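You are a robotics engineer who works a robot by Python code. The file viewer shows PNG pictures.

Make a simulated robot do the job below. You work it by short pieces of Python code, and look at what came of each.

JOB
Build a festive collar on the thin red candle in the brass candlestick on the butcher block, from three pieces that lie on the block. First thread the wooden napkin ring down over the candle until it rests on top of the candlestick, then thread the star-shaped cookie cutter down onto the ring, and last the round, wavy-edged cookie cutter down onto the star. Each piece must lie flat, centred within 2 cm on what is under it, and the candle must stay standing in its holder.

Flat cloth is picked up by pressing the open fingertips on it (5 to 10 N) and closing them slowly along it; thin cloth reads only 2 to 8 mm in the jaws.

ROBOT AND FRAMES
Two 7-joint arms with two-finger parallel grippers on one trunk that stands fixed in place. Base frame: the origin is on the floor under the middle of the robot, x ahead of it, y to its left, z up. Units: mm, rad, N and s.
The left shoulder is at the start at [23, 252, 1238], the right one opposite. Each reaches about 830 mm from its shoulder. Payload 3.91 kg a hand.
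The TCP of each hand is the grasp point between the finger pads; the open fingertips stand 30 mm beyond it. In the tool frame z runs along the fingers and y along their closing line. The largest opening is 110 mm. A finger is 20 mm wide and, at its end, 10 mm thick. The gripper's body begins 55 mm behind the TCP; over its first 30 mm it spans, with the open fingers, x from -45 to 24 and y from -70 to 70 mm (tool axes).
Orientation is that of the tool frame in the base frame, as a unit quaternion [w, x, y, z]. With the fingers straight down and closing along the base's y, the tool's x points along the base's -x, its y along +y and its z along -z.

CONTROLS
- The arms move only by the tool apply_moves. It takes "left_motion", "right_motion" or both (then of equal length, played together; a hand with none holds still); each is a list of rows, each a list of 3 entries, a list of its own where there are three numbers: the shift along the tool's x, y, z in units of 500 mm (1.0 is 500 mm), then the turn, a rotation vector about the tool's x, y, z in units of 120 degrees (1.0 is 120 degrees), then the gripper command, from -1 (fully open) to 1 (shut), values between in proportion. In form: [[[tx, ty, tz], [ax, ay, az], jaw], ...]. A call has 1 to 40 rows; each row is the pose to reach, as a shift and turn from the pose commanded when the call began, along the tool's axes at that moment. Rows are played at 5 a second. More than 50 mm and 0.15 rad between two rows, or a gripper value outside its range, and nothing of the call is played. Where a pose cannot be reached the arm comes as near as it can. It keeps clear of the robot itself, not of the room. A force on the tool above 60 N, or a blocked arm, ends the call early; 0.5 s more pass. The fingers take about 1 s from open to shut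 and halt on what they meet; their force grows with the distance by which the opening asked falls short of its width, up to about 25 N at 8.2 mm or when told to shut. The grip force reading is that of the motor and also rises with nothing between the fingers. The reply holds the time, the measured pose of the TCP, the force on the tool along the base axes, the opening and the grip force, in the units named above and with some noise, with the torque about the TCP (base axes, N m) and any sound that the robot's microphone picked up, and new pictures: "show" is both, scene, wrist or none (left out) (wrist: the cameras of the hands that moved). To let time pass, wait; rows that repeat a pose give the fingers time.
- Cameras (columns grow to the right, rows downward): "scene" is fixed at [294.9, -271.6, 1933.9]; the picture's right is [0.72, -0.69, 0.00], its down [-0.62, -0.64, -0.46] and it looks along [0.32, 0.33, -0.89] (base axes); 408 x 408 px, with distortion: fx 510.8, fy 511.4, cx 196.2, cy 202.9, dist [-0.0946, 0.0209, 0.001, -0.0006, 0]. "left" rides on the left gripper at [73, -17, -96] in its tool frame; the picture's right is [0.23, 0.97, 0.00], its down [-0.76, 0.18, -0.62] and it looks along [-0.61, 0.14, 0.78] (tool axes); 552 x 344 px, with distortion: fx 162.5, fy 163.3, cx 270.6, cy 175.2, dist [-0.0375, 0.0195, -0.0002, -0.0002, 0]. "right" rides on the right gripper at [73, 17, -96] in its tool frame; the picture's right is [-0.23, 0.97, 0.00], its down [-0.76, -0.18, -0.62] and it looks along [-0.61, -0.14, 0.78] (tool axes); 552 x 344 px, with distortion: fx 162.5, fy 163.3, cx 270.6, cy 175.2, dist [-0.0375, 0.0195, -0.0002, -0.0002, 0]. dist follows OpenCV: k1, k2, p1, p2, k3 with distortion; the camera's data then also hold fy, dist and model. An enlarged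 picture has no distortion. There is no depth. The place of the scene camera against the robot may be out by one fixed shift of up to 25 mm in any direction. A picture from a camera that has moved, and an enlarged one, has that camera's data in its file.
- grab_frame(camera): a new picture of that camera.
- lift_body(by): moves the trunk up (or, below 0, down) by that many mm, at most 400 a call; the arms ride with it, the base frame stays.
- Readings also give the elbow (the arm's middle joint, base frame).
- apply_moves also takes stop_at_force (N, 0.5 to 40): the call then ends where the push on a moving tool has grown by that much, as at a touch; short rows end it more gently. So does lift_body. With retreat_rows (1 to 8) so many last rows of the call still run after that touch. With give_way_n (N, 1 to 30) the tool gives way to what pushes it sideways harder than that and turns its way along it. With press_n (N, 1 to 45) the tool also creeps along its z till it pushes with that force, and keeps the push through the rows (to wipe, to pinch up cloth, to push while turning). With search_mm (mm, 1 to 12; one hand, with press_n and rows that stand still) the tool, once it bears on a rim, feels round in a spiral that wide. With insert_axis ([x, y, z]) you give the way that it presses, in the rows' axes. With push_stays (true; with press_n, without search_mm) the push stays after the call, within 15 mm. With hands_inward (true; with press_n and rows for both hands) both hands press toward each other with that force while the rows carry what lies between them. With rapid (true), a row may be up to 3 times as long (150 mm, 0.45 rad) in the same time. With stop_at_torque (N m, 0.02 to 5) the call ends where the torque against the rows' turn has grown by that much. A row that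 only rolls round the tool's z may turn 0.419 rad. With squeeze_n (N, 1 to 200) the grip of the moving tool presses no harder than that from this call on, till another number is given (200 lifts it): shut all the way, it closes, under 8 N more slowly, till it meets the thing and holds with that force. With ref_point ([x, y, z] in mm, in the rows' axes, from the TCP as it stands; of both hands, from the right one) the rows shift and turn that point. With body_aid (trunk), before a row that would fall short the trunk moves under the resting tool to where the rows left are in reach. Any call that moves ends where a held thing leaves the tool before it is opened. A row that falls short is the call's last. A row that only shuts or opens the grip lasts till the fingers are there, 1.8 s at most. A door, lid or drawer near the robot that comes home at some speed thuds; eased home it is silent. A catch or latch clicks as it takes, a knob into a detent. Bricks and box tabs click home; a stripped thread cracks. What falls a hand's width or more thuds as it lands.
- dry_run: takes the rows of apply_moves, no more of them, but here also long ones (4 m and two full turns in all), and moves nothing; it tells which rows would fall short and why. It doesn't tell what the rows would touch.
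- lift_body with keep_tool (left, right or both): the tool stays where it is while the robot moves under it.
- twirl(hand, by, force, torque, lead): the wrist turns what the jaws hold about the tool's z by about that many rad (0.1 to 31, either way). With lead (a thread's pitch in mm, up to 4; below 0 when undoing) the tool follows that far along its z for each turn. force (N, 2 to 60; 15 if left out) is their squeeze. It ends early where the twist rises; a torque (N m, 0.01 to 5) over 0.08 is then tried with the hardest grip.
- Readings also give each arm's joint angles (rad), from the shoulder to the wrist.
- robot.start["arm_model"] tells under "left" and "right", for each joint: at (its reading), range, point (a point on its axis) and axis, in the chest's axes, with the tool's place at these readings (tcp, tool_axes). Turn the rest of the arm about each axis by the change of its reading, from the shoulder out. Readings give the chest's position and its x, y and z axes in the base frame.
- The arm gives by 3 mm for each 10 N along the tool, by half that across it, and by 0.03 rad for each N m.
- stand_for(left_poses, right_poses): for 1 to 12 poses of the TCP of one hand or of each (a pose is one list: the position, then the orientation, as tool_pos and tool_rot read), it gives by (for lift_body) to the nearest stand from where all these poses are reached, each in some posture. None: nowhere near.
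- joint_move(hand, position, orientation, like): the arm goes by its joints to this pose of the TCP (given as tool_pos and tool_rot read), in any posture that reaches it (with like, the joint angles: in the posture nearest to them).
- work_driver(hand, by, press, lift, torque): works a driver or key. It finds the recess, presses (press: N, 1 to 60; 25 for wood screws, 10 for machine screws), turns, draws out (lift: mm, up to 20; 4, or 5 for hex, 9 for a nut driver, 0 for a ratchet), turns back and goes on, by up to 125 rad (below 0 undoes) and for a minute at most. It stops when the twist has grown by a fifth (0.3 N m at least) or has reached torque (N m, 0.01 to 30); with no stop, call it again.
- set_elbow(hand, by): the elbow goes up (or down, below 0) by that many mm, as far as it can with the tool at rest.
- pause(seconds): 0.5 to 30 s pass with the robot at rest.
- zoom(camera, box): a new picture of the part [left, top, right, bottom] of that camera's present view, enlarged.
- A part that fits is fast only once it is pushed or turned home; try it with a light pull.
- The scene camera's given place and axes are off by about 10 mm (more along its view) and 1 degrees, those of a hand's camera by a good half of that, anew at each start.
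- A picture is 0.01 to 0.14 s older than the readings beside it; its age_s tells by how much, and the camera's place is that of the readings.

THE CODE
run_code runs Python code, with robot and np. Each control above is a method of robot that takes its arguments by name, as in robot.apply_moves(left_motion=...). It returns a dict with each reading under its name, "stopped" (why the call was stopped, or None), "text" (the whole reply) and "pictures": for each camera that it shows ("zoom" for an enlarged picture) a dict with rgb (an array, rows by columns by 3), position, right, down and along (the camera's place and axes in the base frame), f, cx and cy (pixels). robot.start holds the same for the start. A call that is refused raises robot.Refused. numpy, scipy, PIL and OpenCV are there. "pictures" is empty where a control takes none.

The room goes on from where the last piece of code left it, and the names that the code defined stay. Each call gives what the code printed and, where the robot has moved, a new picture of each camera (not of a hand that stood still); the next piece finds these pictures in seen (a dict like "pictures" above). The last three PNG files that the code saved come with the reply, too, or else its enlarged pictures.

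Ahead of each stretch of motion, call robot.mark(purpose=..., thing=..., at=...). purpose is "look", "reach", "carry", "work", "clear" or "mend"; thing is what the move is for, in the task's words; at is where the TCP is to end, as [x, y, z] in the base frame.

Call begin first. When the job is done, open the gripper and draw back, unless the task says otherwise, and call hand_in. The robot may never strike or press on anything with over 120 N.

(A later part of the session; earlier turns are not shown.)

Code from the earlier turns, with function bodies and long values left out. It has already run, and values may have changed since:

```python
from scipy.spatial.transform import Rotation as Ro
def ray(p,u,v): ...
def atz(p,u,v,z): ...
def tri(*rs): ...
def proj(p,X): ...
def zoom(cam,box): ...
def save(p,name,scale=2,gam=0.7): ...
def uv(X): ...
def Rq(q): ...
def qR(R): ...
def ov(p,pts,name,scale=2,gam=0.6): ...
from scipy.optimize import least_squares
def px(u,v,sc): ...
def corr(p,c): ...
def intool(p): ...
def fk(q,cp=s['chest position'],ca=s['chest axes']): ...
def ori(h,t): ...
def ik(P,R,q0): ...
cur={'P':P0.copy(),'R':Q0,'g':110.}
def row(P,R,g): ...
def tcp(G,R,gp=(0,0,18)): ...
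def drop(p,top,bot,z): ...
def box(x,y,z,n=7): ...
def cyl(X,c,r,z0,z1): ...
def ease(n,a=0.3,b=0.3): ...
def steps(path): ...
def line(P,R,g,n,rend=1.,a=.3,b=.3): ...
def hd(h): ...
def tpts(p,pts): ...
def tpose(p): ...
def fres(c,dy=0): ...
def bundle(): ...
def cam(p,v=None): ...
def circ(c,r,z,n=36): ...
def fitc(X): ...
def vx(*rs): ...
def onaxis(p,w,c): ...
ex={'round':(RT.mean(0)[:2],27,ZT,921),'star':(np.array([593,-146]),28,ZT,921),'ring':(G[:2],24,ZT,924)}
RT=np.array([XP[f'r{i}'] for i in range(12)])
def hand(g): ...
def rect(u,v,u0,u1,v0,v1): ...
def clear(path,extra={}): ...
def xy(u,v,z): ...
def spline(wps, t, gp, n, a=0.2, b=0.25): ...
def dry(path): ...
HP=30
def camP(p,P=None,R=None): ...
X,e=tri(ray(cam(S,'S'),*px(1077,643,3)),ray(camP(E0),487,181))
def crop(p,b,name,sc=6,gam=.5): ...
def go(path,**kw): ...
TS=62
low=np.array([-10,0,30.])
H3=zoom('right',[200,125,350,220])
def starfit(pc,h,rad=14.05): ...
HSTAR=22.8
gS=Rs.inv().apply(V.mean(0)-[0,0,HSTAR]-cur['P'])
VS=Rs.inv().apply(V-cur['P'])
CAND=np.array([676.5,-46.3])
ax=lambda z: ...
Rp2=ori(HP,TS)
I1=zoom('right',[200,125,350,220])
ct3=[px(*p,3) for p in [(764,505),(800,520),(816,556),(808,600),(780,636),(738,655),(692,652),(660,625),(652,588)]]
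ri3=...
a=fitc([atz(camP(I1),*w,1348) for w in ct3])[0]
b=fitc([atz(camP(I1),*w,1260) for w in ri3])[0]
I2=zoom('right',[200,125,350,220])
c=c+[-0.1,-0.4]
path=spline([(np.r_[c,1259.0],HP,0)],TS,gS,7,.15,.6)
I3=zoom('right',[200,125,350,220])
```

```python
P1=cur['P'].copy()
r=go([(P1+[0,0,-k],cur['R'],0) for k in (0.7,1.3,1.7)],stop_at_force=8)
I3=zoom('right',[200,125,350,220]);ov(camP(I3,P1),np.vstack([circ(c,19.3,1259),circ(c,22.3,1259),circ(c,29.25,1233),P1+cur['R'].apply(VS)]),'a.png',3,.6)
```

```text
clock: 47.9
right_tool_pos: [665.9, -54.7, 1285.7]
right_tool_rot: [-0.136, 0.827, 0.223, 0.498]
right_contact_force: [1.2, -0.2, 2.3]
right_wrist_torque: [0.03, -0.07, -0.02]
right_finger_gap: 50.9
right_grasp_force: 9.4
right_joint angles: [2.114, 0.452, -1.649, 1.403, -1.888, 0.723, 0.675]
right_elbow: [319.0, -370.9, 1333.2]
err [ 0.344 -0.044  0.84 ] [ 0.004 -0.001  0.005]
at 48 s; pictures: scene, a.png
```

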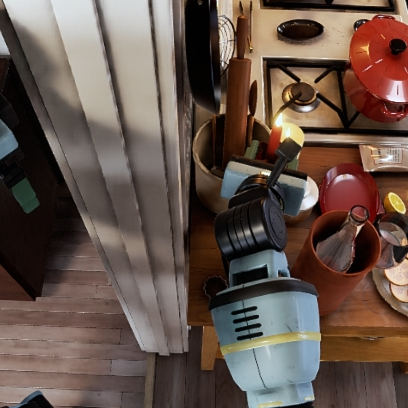

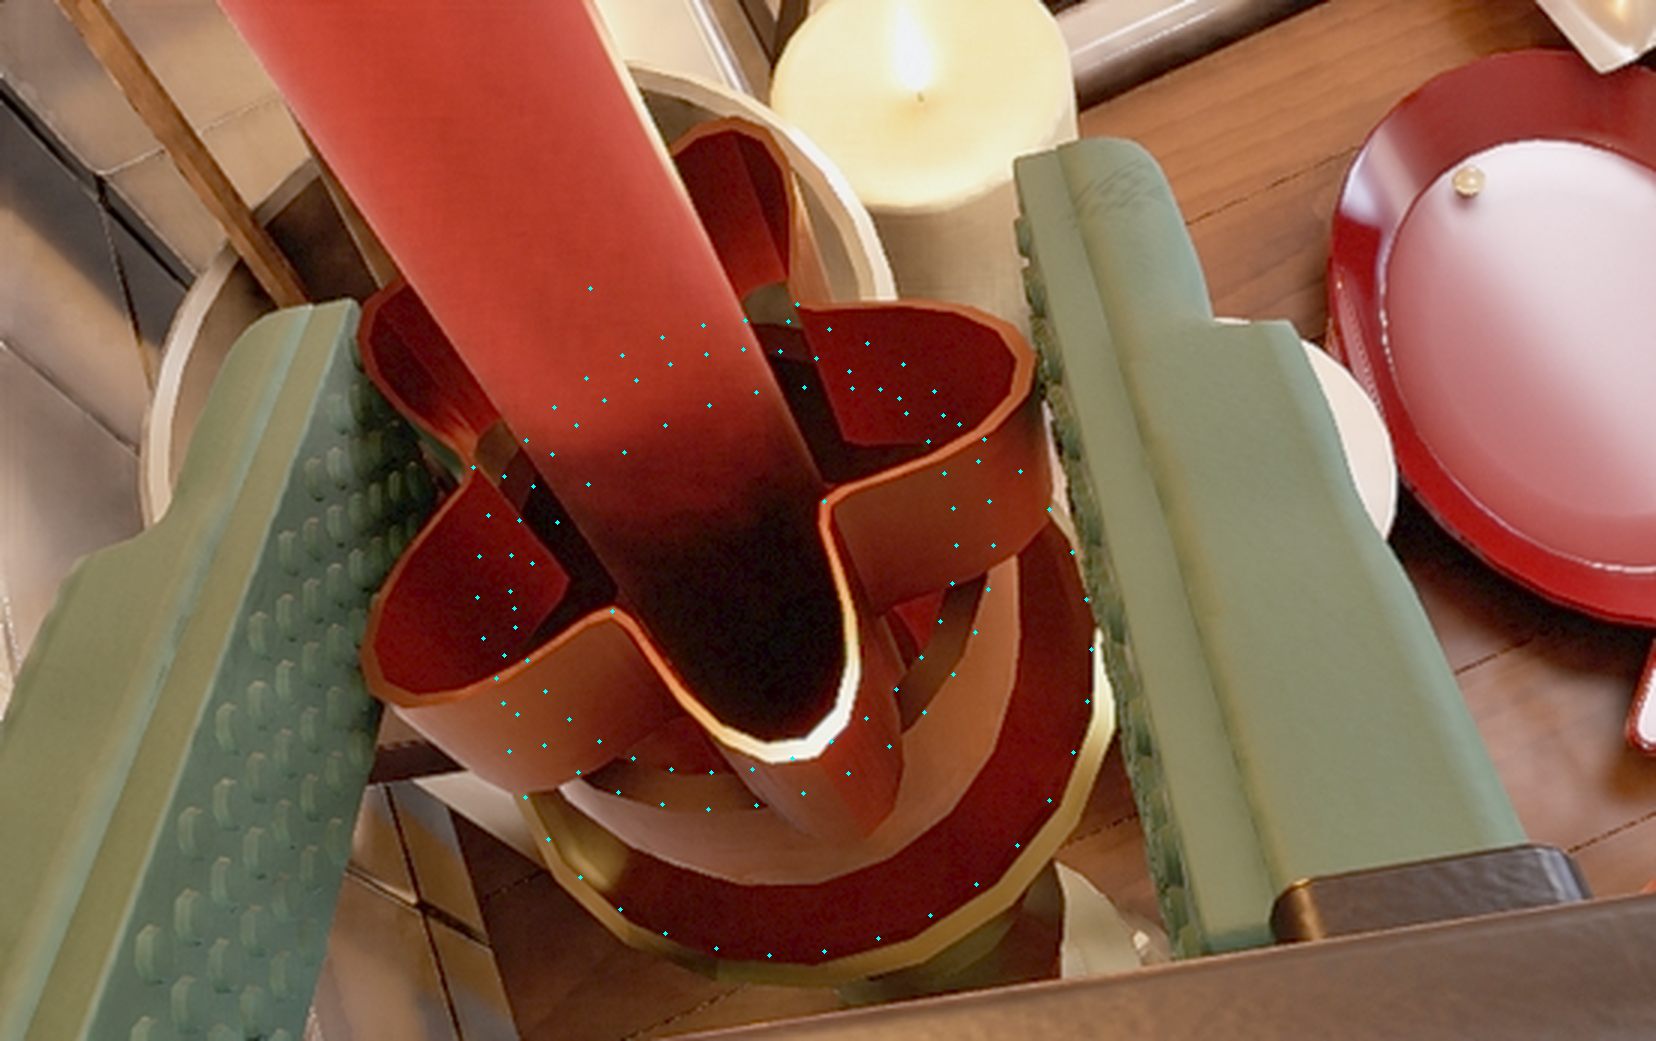

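```python
P1=cur['P'].copy()
robot.mark(purpose='clear',thing='star-shaped cookie cutter',at=list(map(float,P1+[0,0,3]-58*hd(HP))))
path=[(P1+[0,0,0.7],Rp2,58),(P1+[0,0,1.2],Rp2,66),(P1+[0,0,1.4],Rp2,66),(P1+[0,0,1.5],Rp2,66)]
r=go(path)
if r['right_finger_gap']>62 and not r['stopped']:
    r=go(line(P1+[0,0,3]-58*hd(HP),Rp2,66,6,1,.4,.3))
J1=zoom('right',[190,75,350,176]);ov(camP(J1),np.vstack([circ(c,22.3,1259),circ(c,29.25,1233),circ(c,27.3,1281.8)]),'a.png',3,.6)
```

```text
clock: 49.3
right_tool_pos: [665.9, -54.7, 1286.0]
right_tool_rot: [-0.135, 0.827, 0.222, 0.498]
right_contact_force: [0.4, -0.1, 0.9]
right_wrist_torque: [-0.01, 0.01, -0.02]
right_finger_gap: 65.6
right_grasp_force: 0.1
right_joint angles: [2.114, 0.452, -1.648, 1.403, -1.887, 0.724, 0.674]
right_elbow: [319.0, -370.9, 1333.2]
err [ 0.344 -0.044 -0.36 ] [ 0.003 -0.001  0.002]
clock: 50.8
right_tool_pos: [615.8, -83.9, 1286.2]
right_tool_rot: [-0.136, 0.827, 0.223, 0.498]
right_contact_force: [1.0, 0.2, 0.7]
right_wrist_torque: [0.03, -0.01, -0.02]
right_finger_gap: 65.6
right_grasp_force: 0.0
right_joint angles: [2.155, 0.611, -1.662, 1.665, -1.96, 0.768, 0.808]
right_elbow: [293.3, -415.5, 1340.4]
err [ 0.473 -0.244 -1.66 ] [ 0.004 -0.001  0.005]
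at 51 s; pictures: scene, right, a.png
```

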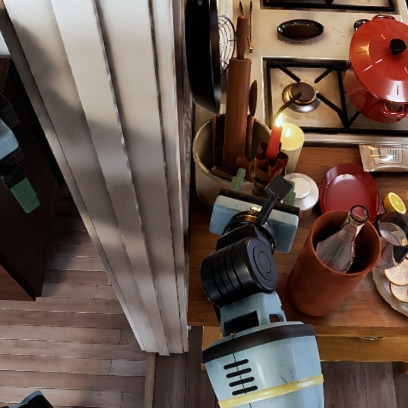

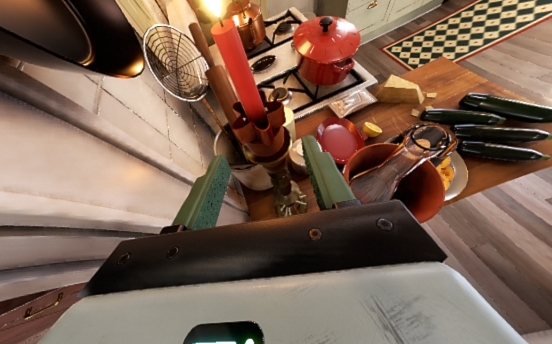

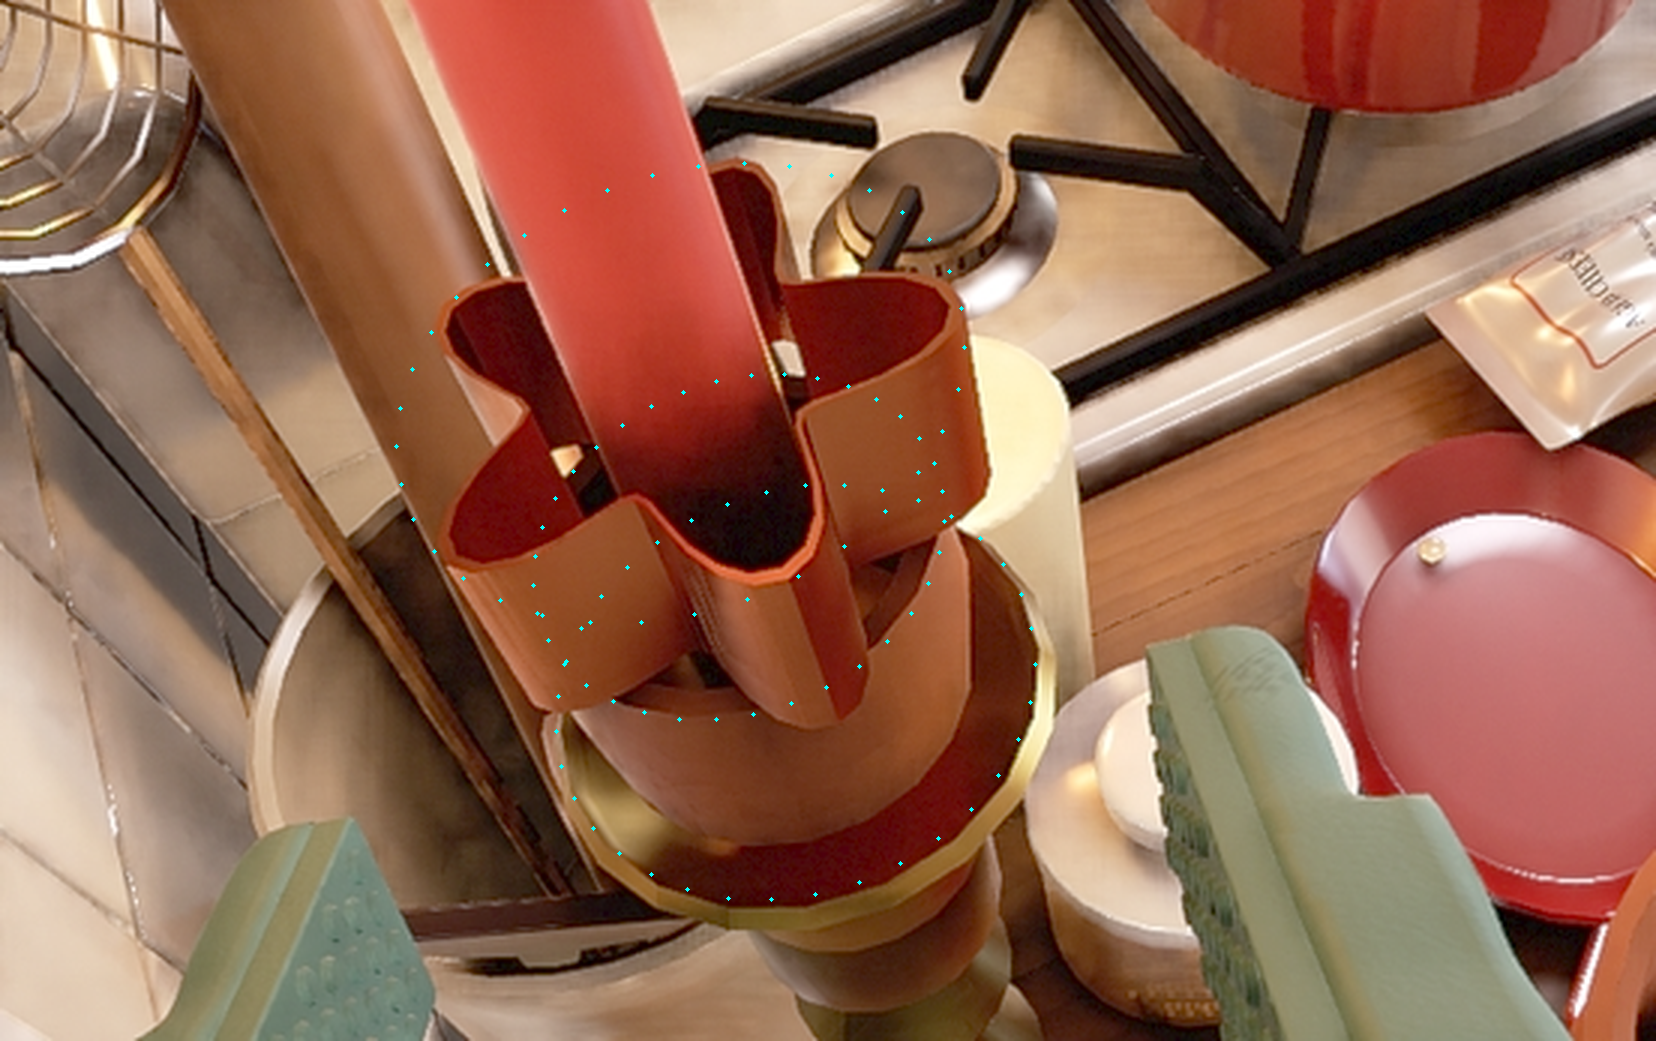

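```python
CSEAT=c.copy();ZCUP=1283.;ZT=897.8
RC=RT.mean(0);an=np.degrees(np.arctan2(*(RT-RC)[:,1::-1].T))%30;print(RC,an,an.mean())
HR=an.mean()+15;Rr=ori(HR,TS)
Lr=np.r_[RC[:2],ZT+3.5]+5*hd(HR)
path=spline([(xy(488,358,1200),31,66),(xy(455,328,1060),34,66),(Lr-15*hd(HR)+[0,0,36],HR,66)],TS,low,18,.25,.4)
print(steps(path),clear(path,ex),clear([(tcp(Lr,Rr,low),Rr,66)],ex));t=dry(path+[(tcp(Lr,Rr,low),Rr,66)]);print(t)
assert t.startswith('every')
robot.mark(purpose='reach',thing='round, wavy-edged cookie cutter',at=list(map(float,tcp(Lr,Rr,low))))
r=go(path)
K1=zoom('right',[200,125,350,220]);ov(camP(K1),np.vstack([RT,RT-[0,0,22]]),'a.png',3,.5)
Z13=zoom('scene',[232,105,322,195]);save(Z13,'b.png',2,.7)
```

```text
[554.206 -65.57  920.987] [20.032 20.567 20.435 20.691 20.607 21.183 19.729 20.214 20.061 20.701
 21.107 20.948] 20.52293983890502
(np.float64(28.7), 0.011) {'wall': (56.6, 'fing'), 'stick': (20.7, 'fing'), 'foot': (72.5, 'fing'), 'candle': (43.8, 'fing'), 'cooler': (50.6, 'fing'), 'table': (39.5, 'fing'), 'round': (18.0, 'fing')} {'wall': (45.1, 'fing'), 'stick': (77.1, 'fing'), 'foot': (45.6, 'fing'), 'candle': (281.1, 'cam'), 'cooler': (104.1, 'fing'), 'table': (3.5, 'fing'), 'round': (5.9, 'fing')}
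every row is in reach
clock: 54.8
right_tool_pos: [529.8, -85.1, 960.1]
right_tool_rot: [-0.158, 0.815, 0.262, 0.492]
right_contact_force: [-0.2, -0.5, -0.5]
right_wrist_torque: [-0.04, 0.05, 0.02]
right_finger_gap: 65.6
right_grasp_force: 0.1
right_joint angles: [1.079, 0.709, -1.258, 1.906, -2.859, 0.675, 0.852]
right_elbow: [236.0, -445.7, 1064.7]
err [ 1.47  -1.057 -0.114] [ 0.002 -0.003  0.002]
at 55 s; pictures: scene, right, a.png, b.png
```

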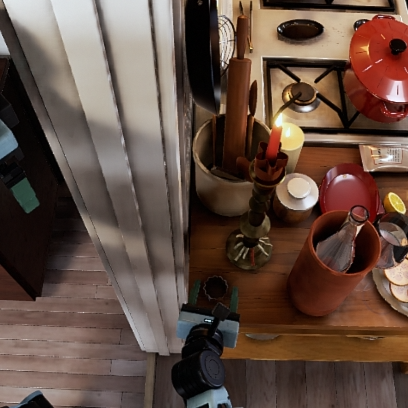

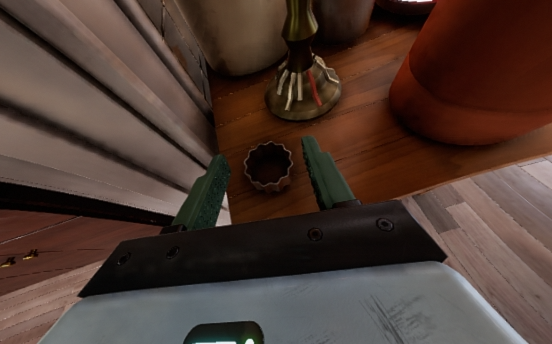

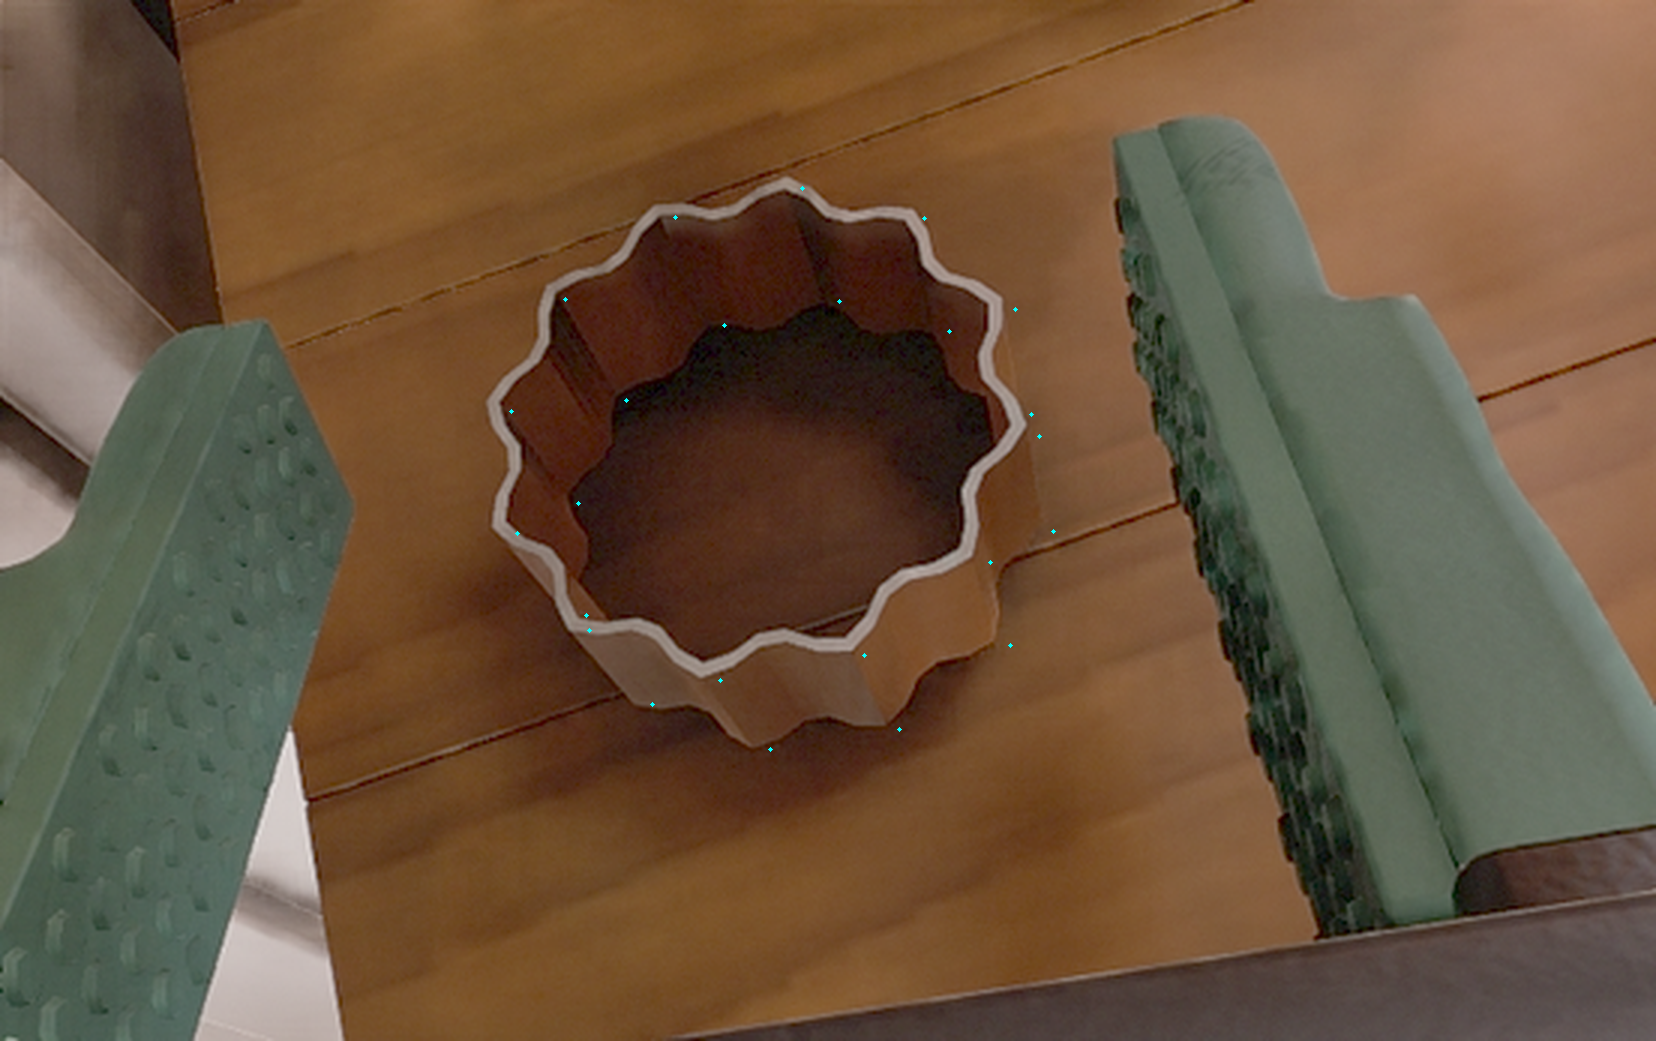

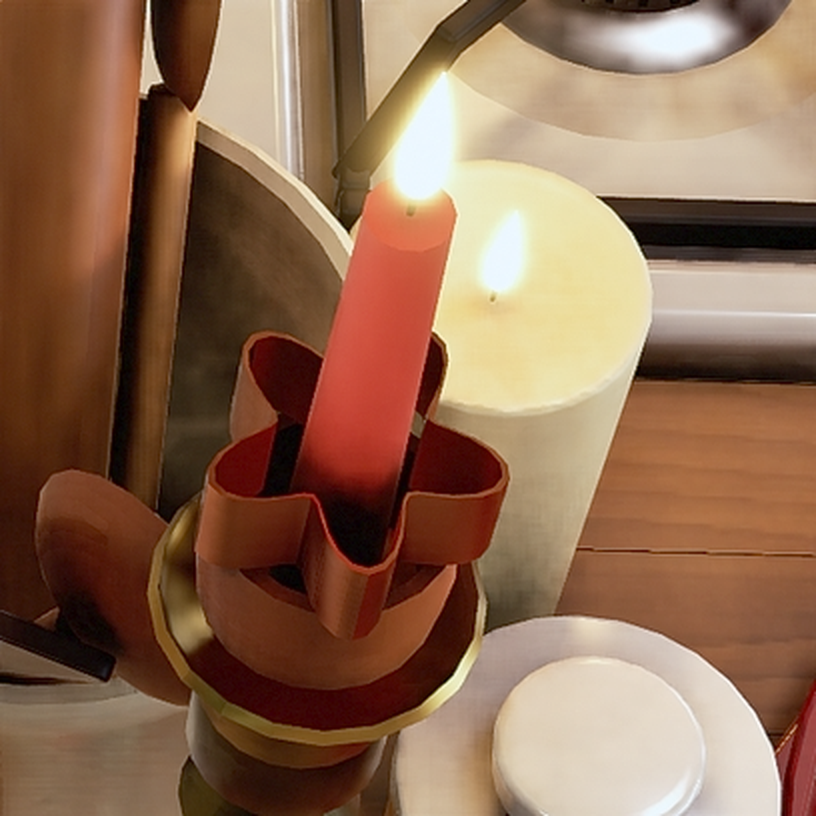

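```python
k1=[px(*p,3) for p in [(787,184),(912,213),(995,302),(1020,424),(968,553),(851,646),(704,671),(575,625),(499,524),(494,403),(549,293),(660,211)]]
V=starfit(camP(K1),k1,25.9);c=V.mean(0);print(c,(np.degrees(np.arctan2(*(V-c)[:,1::-1].T))%30).mean())
Lr=np.r_[c[:2],ZT+3.8]+5*hd(HR)
path=spline([(Lr-4*hd(HR)+[0,0,15],HR,66),(Lr,HR,66)],TS,low,10,.15,.35)
t=dry(path);print(t);assert t.startswith('every')
r=go(path,stop_at_force=4)
K2=zoom('right',[200,125,350,220]);save(K2,'a.png',2,.5)
```

```text
[554.495 -63.433 920.38 ] 20.51017903171473
every row is in reach
clock: 57.3
right_tool_pos: [541.1, -73.3, 923.6]
right_tool_rot: [-0.158, 0.815, 0.262, 0.492]
right_contact_force: [-0.5, 0.1, -0.5]
right_wrist_torque: [-0.03, -0.01, -0.01]
right_finger_gap: 65.6
right_grasp_force: 0.1
right_joint angles: [0.929, 0.604, -1.124, 1.78, -2.862, 0.628, 0.691]
right_elbow: [218.2, -417.1, 1024.6]
err [ 0.273 -0.109 -0.914] [ 0.002 -0.003  0.002]
at 57 s; pictures: scene, right, a.png
```

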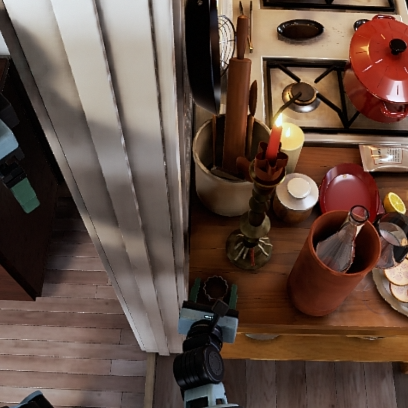

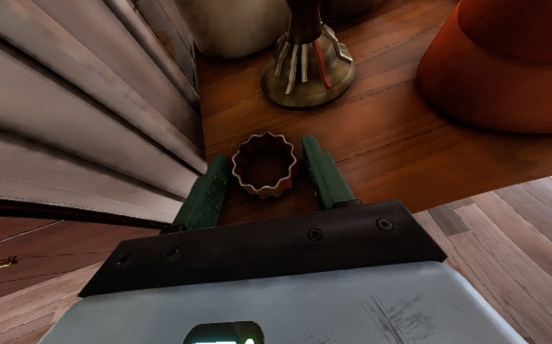

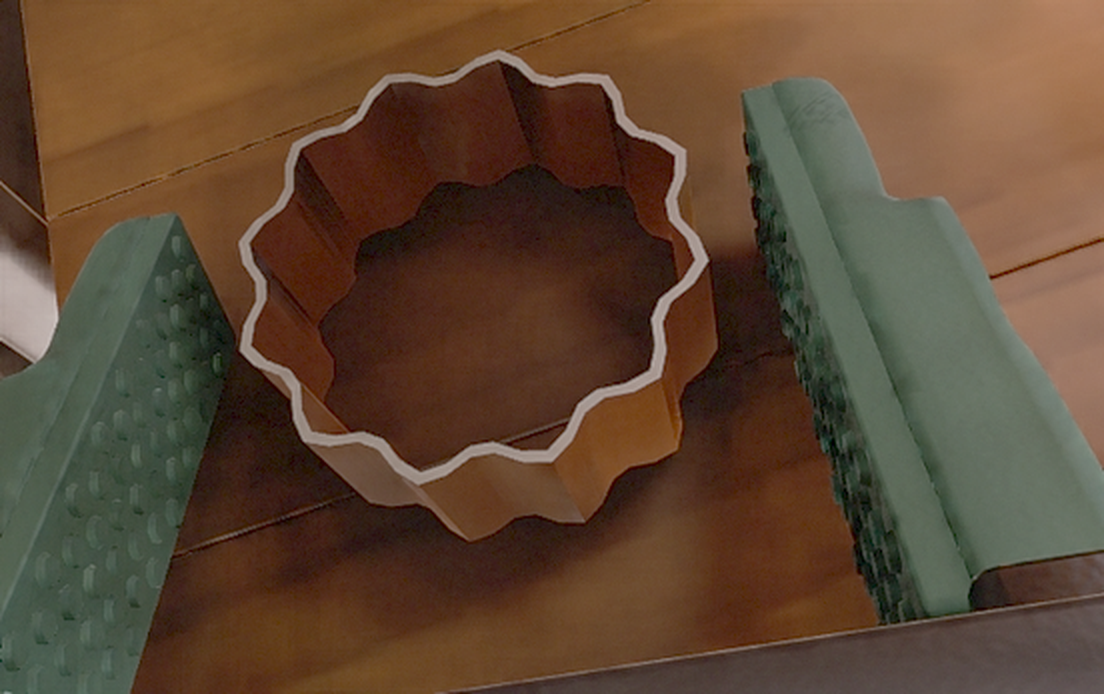

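```python
r=go([(cur['P'],cur['R'],0)],squeeze_n=10)
K3=zoom('right',[200,125,350,220]);save(K3,'a.png',3,.5)
```

```text
clock: 58.7
right_tool_pos: [541.0, -73.2, 923.5]
right_tool_rot: [-0.158, 0.815, 0.262, 0.492]
right_contact_force: [0.7, -0.1, 0.4]
right_mean force: [0.06, -0.02, -0.18]
right_wrist_torque: [-0.02, -0.02, 0.03]
right_finger_gap: 49.2
right_grasp_force: 8.0
right_joint angles: [0.929, 0.604, -1.124, 1.78, -2.862, 0.628, 0.691]
right_elbow: [217.7, -418.1, 1025.5]
err [ 0.173 -0.009 -1.014] [ 0.002 -0.003  0.002]
at 59 s; pictures: scene, right, a.png
```

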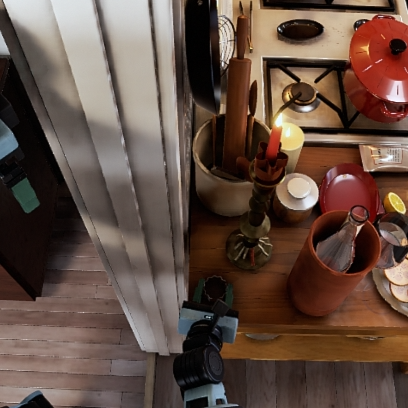

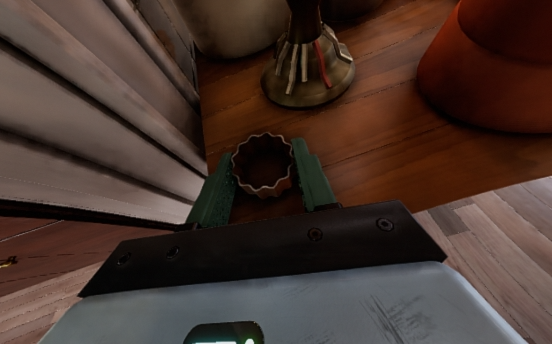

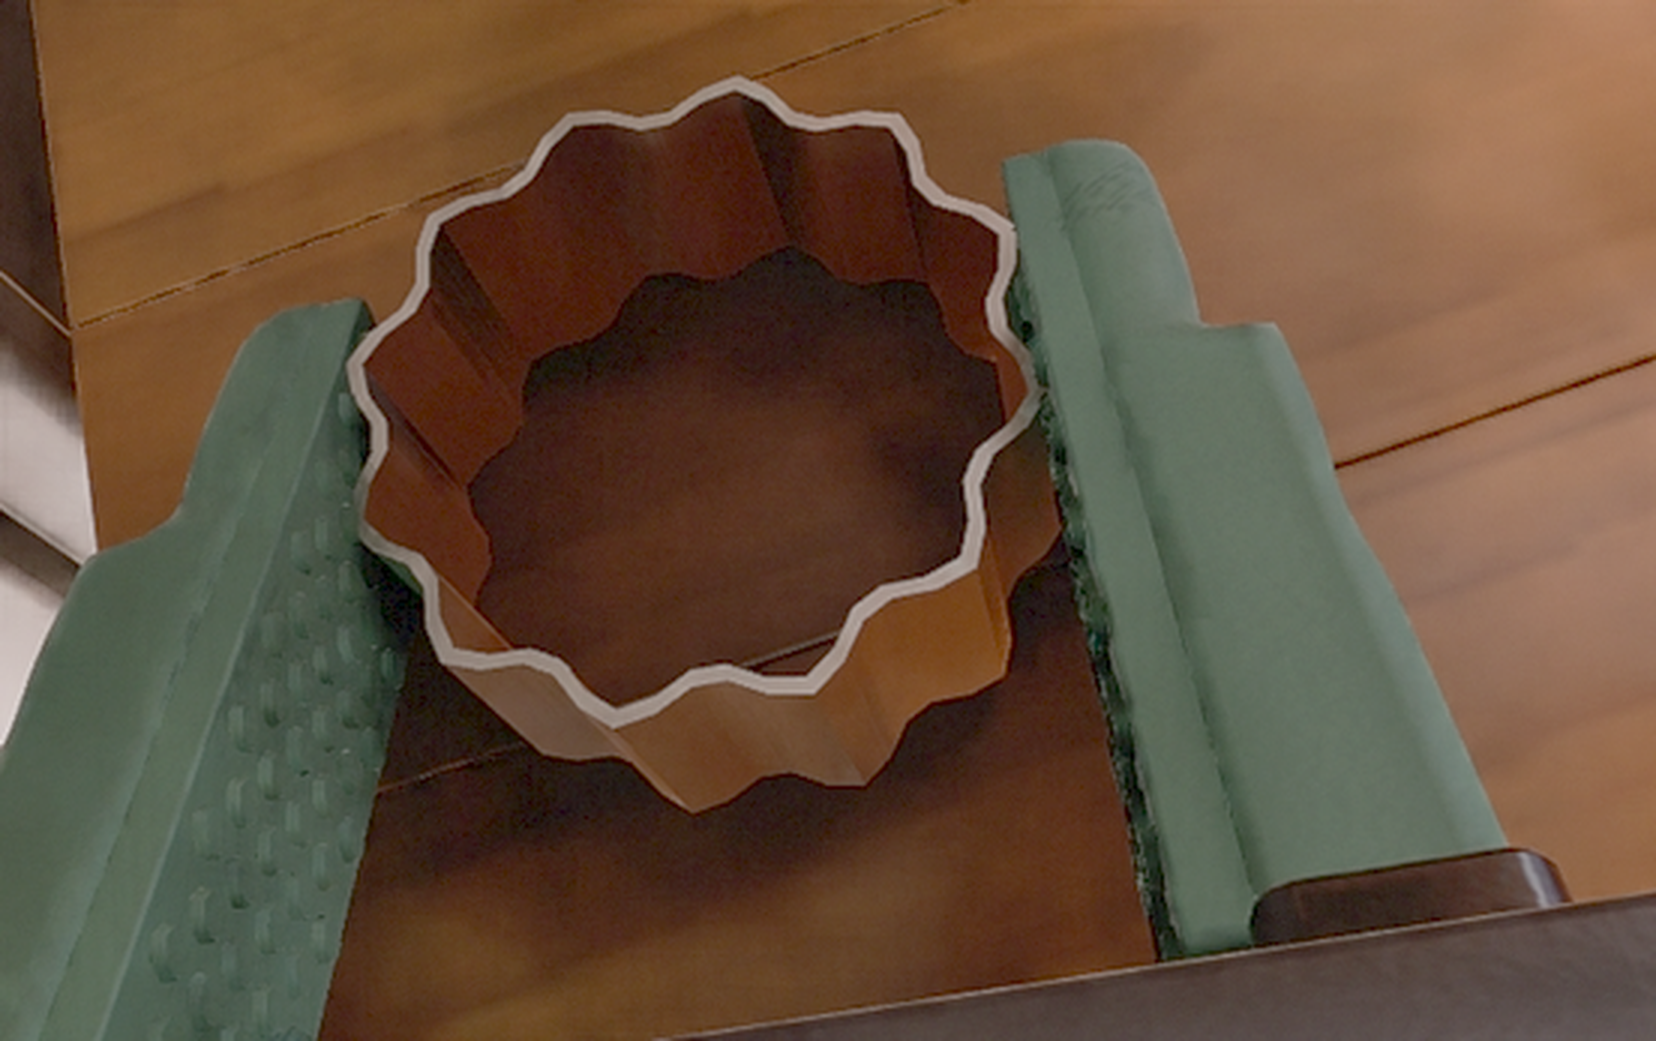

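```python
k3=[px(*p,3) for p in [(738,83),(896,121),(1006,231),(1037,392),(971,562),(812,685),(614,717),(449,658),(362,528),(356,368),(433,220),(572,119)]]
V=starfit(camP(K3),k3,25.9);c=V.mean(0);print(c,np.linalg.norm(V-c,axis=1))
hs=[drop(camP(K3),px(*a,3),px(*b,3),c[2]) for a,b in [((613,728),(694,812)),((817,693),(862,785)),((738,92),(789,247))]];print(hs);HRND=np.mean(hs)
gW=Rr.inv().apply(c-[0,0,HRND]-cur['P']);VWV=Rr.inv().apply(V-cur['P']);print(gW,Rr.apply(low-gW))
CAND=CSEAT;ex.pop('round',None)
wps=[(xy(445,336,940),HR,0),(xy(468,340,1130),33,0),(xy(493,358,1320),31,0),(ax(1384)-44*hd(HP),HP,0),(ax(1389)-14*hd(HP),HP,0),(ax(1378),HP,0),(ax(1356),HP,0),(ax(1293),HP,0)]
dense=spline(wps,TS,gW,600,0,0);X=np.array([p[0] for p in dense]);S_=np.cumsum(np.linalg.norm(np.diff(np.vstack([cur['P'],X]),axis=0),axis=1));L=S_[-1]
ss=[];x=0
while x<L-0.3:
    x=min(L,x+np.interp(x,[0,15,100,L-290,L-130,L-25,L-6,L],[3,11,30,30,12,11,4,1]));ss.append(x)
path=[dense[min(599,np.searchsorted(S_,x))] for x in ss];path[-1]=dense[-1]
print(len(path),steps(path),clear([(p[0],p[1],50) for p in path],ex),dry(path));print([(p[0]+p[1].apply(gW)-ax(0)).round(1) for p in path[-20:]])
```

```text
[554.527 -63.143 921.195] [25.964 25.975 25.795 25.742 25.982 25.87  25.758 26.051 25.711 25.846
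 26.098 26.009]
[np.float64(22.583579236782498), np.float64(22.051101536576653), np.float64(22.168451226417574)]
[-14.616  -0.218  27.012] [4.038 2.615 2.673]
Traceback (most recent call last):
  File "code44", line 7, in <module>
    dense=spline(wps,TS,gW,600,0,0);X=np.array([p[0] for p in dense]);S_=np.cumsum(np.linalg.norm(np.diff(np.vstack([cur['P'],X]),axis=0),axis=1));L=S_[-1]
                                                                                                          ~~~~~~~~~^^^^^^^^^^^^^^
ValueError: all the input array dimensions except for the concatenation axis must match exactly, but along dimension 1, the array at index 0 has size 3 and the array at index 1 has size 0
at 59 s; pictures: none, as the robot has not moved
```

```python
dense=spline(wps,TS,gW,1500,.01,.01);X=np.array([p[0] for p in dense]);S_=np.cumsum(np.linalg.norm(np.diff(np.vstack([cur['P'],X]),axis=0),axis=1));L=S_[-1]
ss=[];x=0
while x<L-0.3:
    x=min(L,x+np.interp(x,[0,15,100,L-260,L-130,L-25,L-6,L],[3,12,32,32,13,11,4,1]));ss.append(x)
path=[dense[min(1499,np.searchsorted(S_,x))] for x in ss];path[-1]=dense[-1]
print(len(path),steps(path),clear([(p[0],p[1],50) for p in path],ex));print([(p[0]+p[1].apply(gW)-ax(0)).round(1) for p in path[-20:]])
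print(dry(path))
```

```text
35 (np.float64(32.2), 0.01) {'wall': (49.3, 'fing'), 'stick': (12.7, 'fing'), 'foot': (47.3, 'fing'), 'candle': (15.8, 'fing'), 'cooler': (71.1, 'body'), 'table': (7.0, 'fing')}
[array([ -85.3,  -38.1, 1264.3]), array([ -79. ,  -38.5, 1295.6]), array([ -71.9,  -38.6, 1323.3]), array([ -64. ,  -35.9, 1346.5]), array([ -55.5,  -31.5, 1364.9]), array([ -45.9,  -26.1, 1378.4]), array([ -34.1,  -19.8, 1385.4]), array([ -23. ,  -13.4, 1387.9]), array([ -11.9,   -6.9, 1389. ]), array([  -2.5,   -1.4, 1383.3]), array([   0.,    0., 1372.]), array([   0. ,    0. , 1359.8]), array([   0. ,    0. , 1348.2]), array([   0. ,    0. , 1336.7]), array([   0. ,    0. , 1325.2]), array([   0. ,    0. , 1314.1]), array([   0. ,    0. , 1304.3]), array([   0. ,    0. , 1298.3]), array([   0. ,    0. , 1294.7]), array([   0.,    0., 1293.])]
every row is in reach
at 59 s; pictures: scene
```

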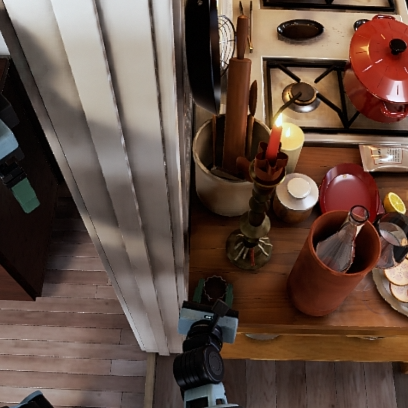

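```python
robot.mark(purpose='carry',thing='round, wavy-edged cookie cutter',at=list(map(float,tcp(ax(1281.5),Rp2,gW))))
r=go(path)
M1=zoom('right',[200,125,350,220]);ov(camP(M1),np.vstack([circ(CAND,27.3,1281.6),circ(CAND,29.25,1233),cur['P']+cur['R'].apply(VWV)]),'a.png',3,.6)
```

```text
clock: 65.9
right_tool_pos: [662.2, -53.9, 1317.5]
right_tool_rot: [-0.132, 0.827, 0.222, 0.5]
right_contact_force: [-0.4, 0.0, -0.1]
right_wrist_torque: [0.0, 0.03, -0.02]
right_finger_gap: 49.1
right_grasp_force: 8.0
right_joint angles: [1.766, 0.33, -0.965, 1.367, -2.183, 1.145, 0.415]
right_elbow: [346.9, -338.8, 1242.2]
err [ 0.515  0.177 -1.087] [-0.001 -0.006 -0.001]
at 66 s; pictures: scene, right, a.png
```

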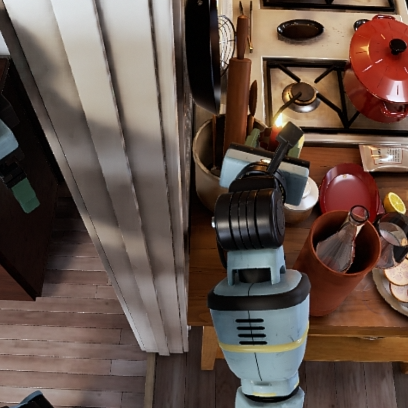

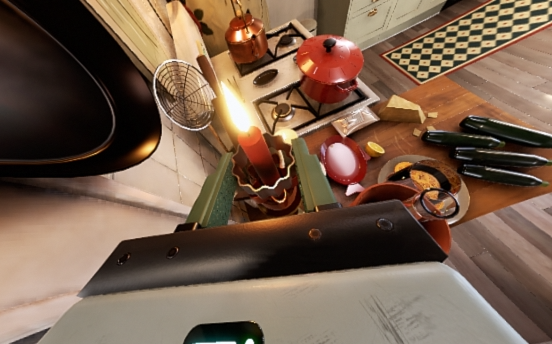

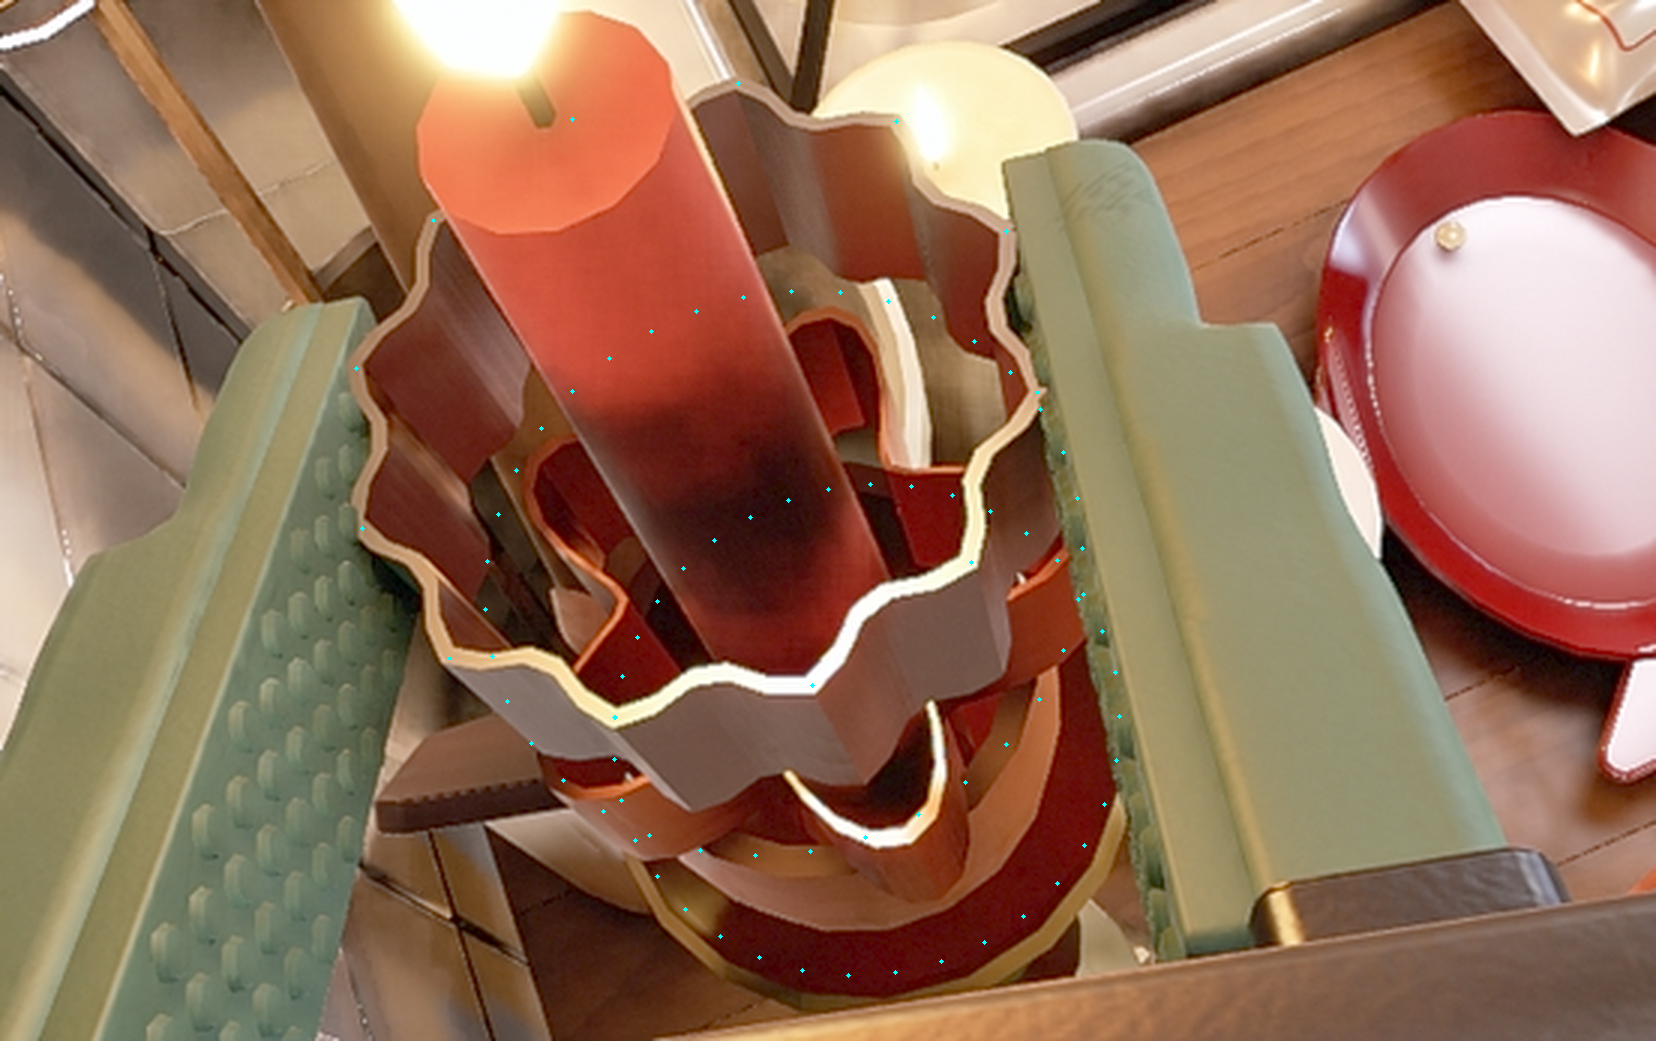

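```python
so=[px(*p,3) for p in [(734,123),(765,137),(785,165),(794,210),(793,270),(797,304),(850,304),(900,303),(970,311),(1006,327),(1027,357),(1020,392),(990,422),(930,460),(870,481),(824,501),(830,550),(848,620),(850,680),(838,722),(808,749),(765,754),(725,737),(680,693),(640,636),(612,611),(560,644),(500,680),(460,696),(415,702),(382,688),(368,655),(378,610),(420,540),(473,467),(440,442),(400,406),(375,375),(364,342),(374,308),(410,278),(470,272),(540,284),(590,288),(620,235),(660,167),(695,132),(734,123)]]
pc=camP(H3,tcp([0,0,-HSTAR],Rp2,gS),Rp2);SO=np.array([atz(pc,*w,0) for w in so])
tt=np.linspace(0,len(SO)-1,3000);SOd=np.c_[tuple(np.interp(tt,np.arange(len(SO)),SO[:,i]) for i in range(3))]
def fitstar(pc,pts,x0,z=None):
    def f(x):
        Q=proj(pc,Ro.from_rotvec([0,0,x[3]]).apply(SOd)+[x[0],x[1],x[2] if z is None else z]);T=np.gradient(Q,axis=0);T/=np.linalg.norm(T,axis=1)[:,None]
        j=np.linalg.norm(Q[None]-pts[:,None],axis=2).argmin(1);e=pts-Q[j];return e[:,0]*T[j,1]-e[:,1]*T[j,0]
    o=least_squares(f,np.r_[x0,0],x_scale=[1,1,1,.03]);return o.x,np.std(o.fun)
m1=np.array([px(*p,3) for p in [(790,327),(828,313),(860,323),(880,360),(884,420),(886,463),(940,468),(570,441),(535,463),(530,495),(550,535),(590,572),(621,598),(600,640),(580,666),(565,790),(600,795),(640,782),(795,782),(830,820),(880,839),(912,832),(935,800),(940,760),(932,710),(1020,592),(1058,560)]])
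print(CAND,fitstar(camP(M1),m1,ax(1281.6)-2*hd(30)),fitstar(camP(M1),m1,ax(1281.6)-2*hd(30),1281.6))
ct4=[px(*p,3) for p in [(590,10),(643,27),(672,72),(671,130),(642,185),(585,222),(517,235),(456,220),(420,175),(418,120),(440,72)]]
for z in (1346,1348): print(fitc([atz(camP(M1),*w,z) for w in ct4]))
```

```text
[676.288 -45.394] (array([ 674.819,  -46.239, 1281.459,    0.002]), np.float64(0.4700917550152934)) (array([ 674.781,  -46.285, 1281.6  ,    0.002]), np.float64(0.47021775790601483))
(array([676.598, -45.037]), np.float64(7.83), np.float64(0.08))
(array([675.454, -46.352]), np.float64(7.63), np.float64(0.08))
at 66 s; pictures: none, as the robot has not moved
```

```python
c=np.array([674.85,-46.25])
path=spline([(np.r_[c,1287],HP,0),(np.r_[c,1282.0],HP,0)],TS,gW,7,.15,.6)
r=go(path,stop_at_force=6)
M2=zoom('right',[200,125,350,220]);ov(camP(M2),np.vstack([SOd[::30]+np.r_[c,1281.5],cur['P']+cur['R'].apply(VWV)]),'a.png',3,.6)
```

```text
clock: 67.6
right_tool_pos: [659.5, -54.7, 1305.7]
right_tool_rot: [-0.133, 0.826, 0.223, 0.5]
right_contact_force: [0.1, -0.2, 0.7]
right_wrist_torque: [0.04, 0.0, 0.02]
right_finger_gap: 49.1
right_grasp_force: 8.1
right_joint angles: [1.74, 0.347, -0.969, 1.403, -2.197, 1.134, 0.429]
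right_elbow: [345.8, -342.5, 1235.4]
err [-0.747  0.233 -1.887] [-0.    -0.007  0.002]
at 68 s; pictures: scene, right, a.png
```

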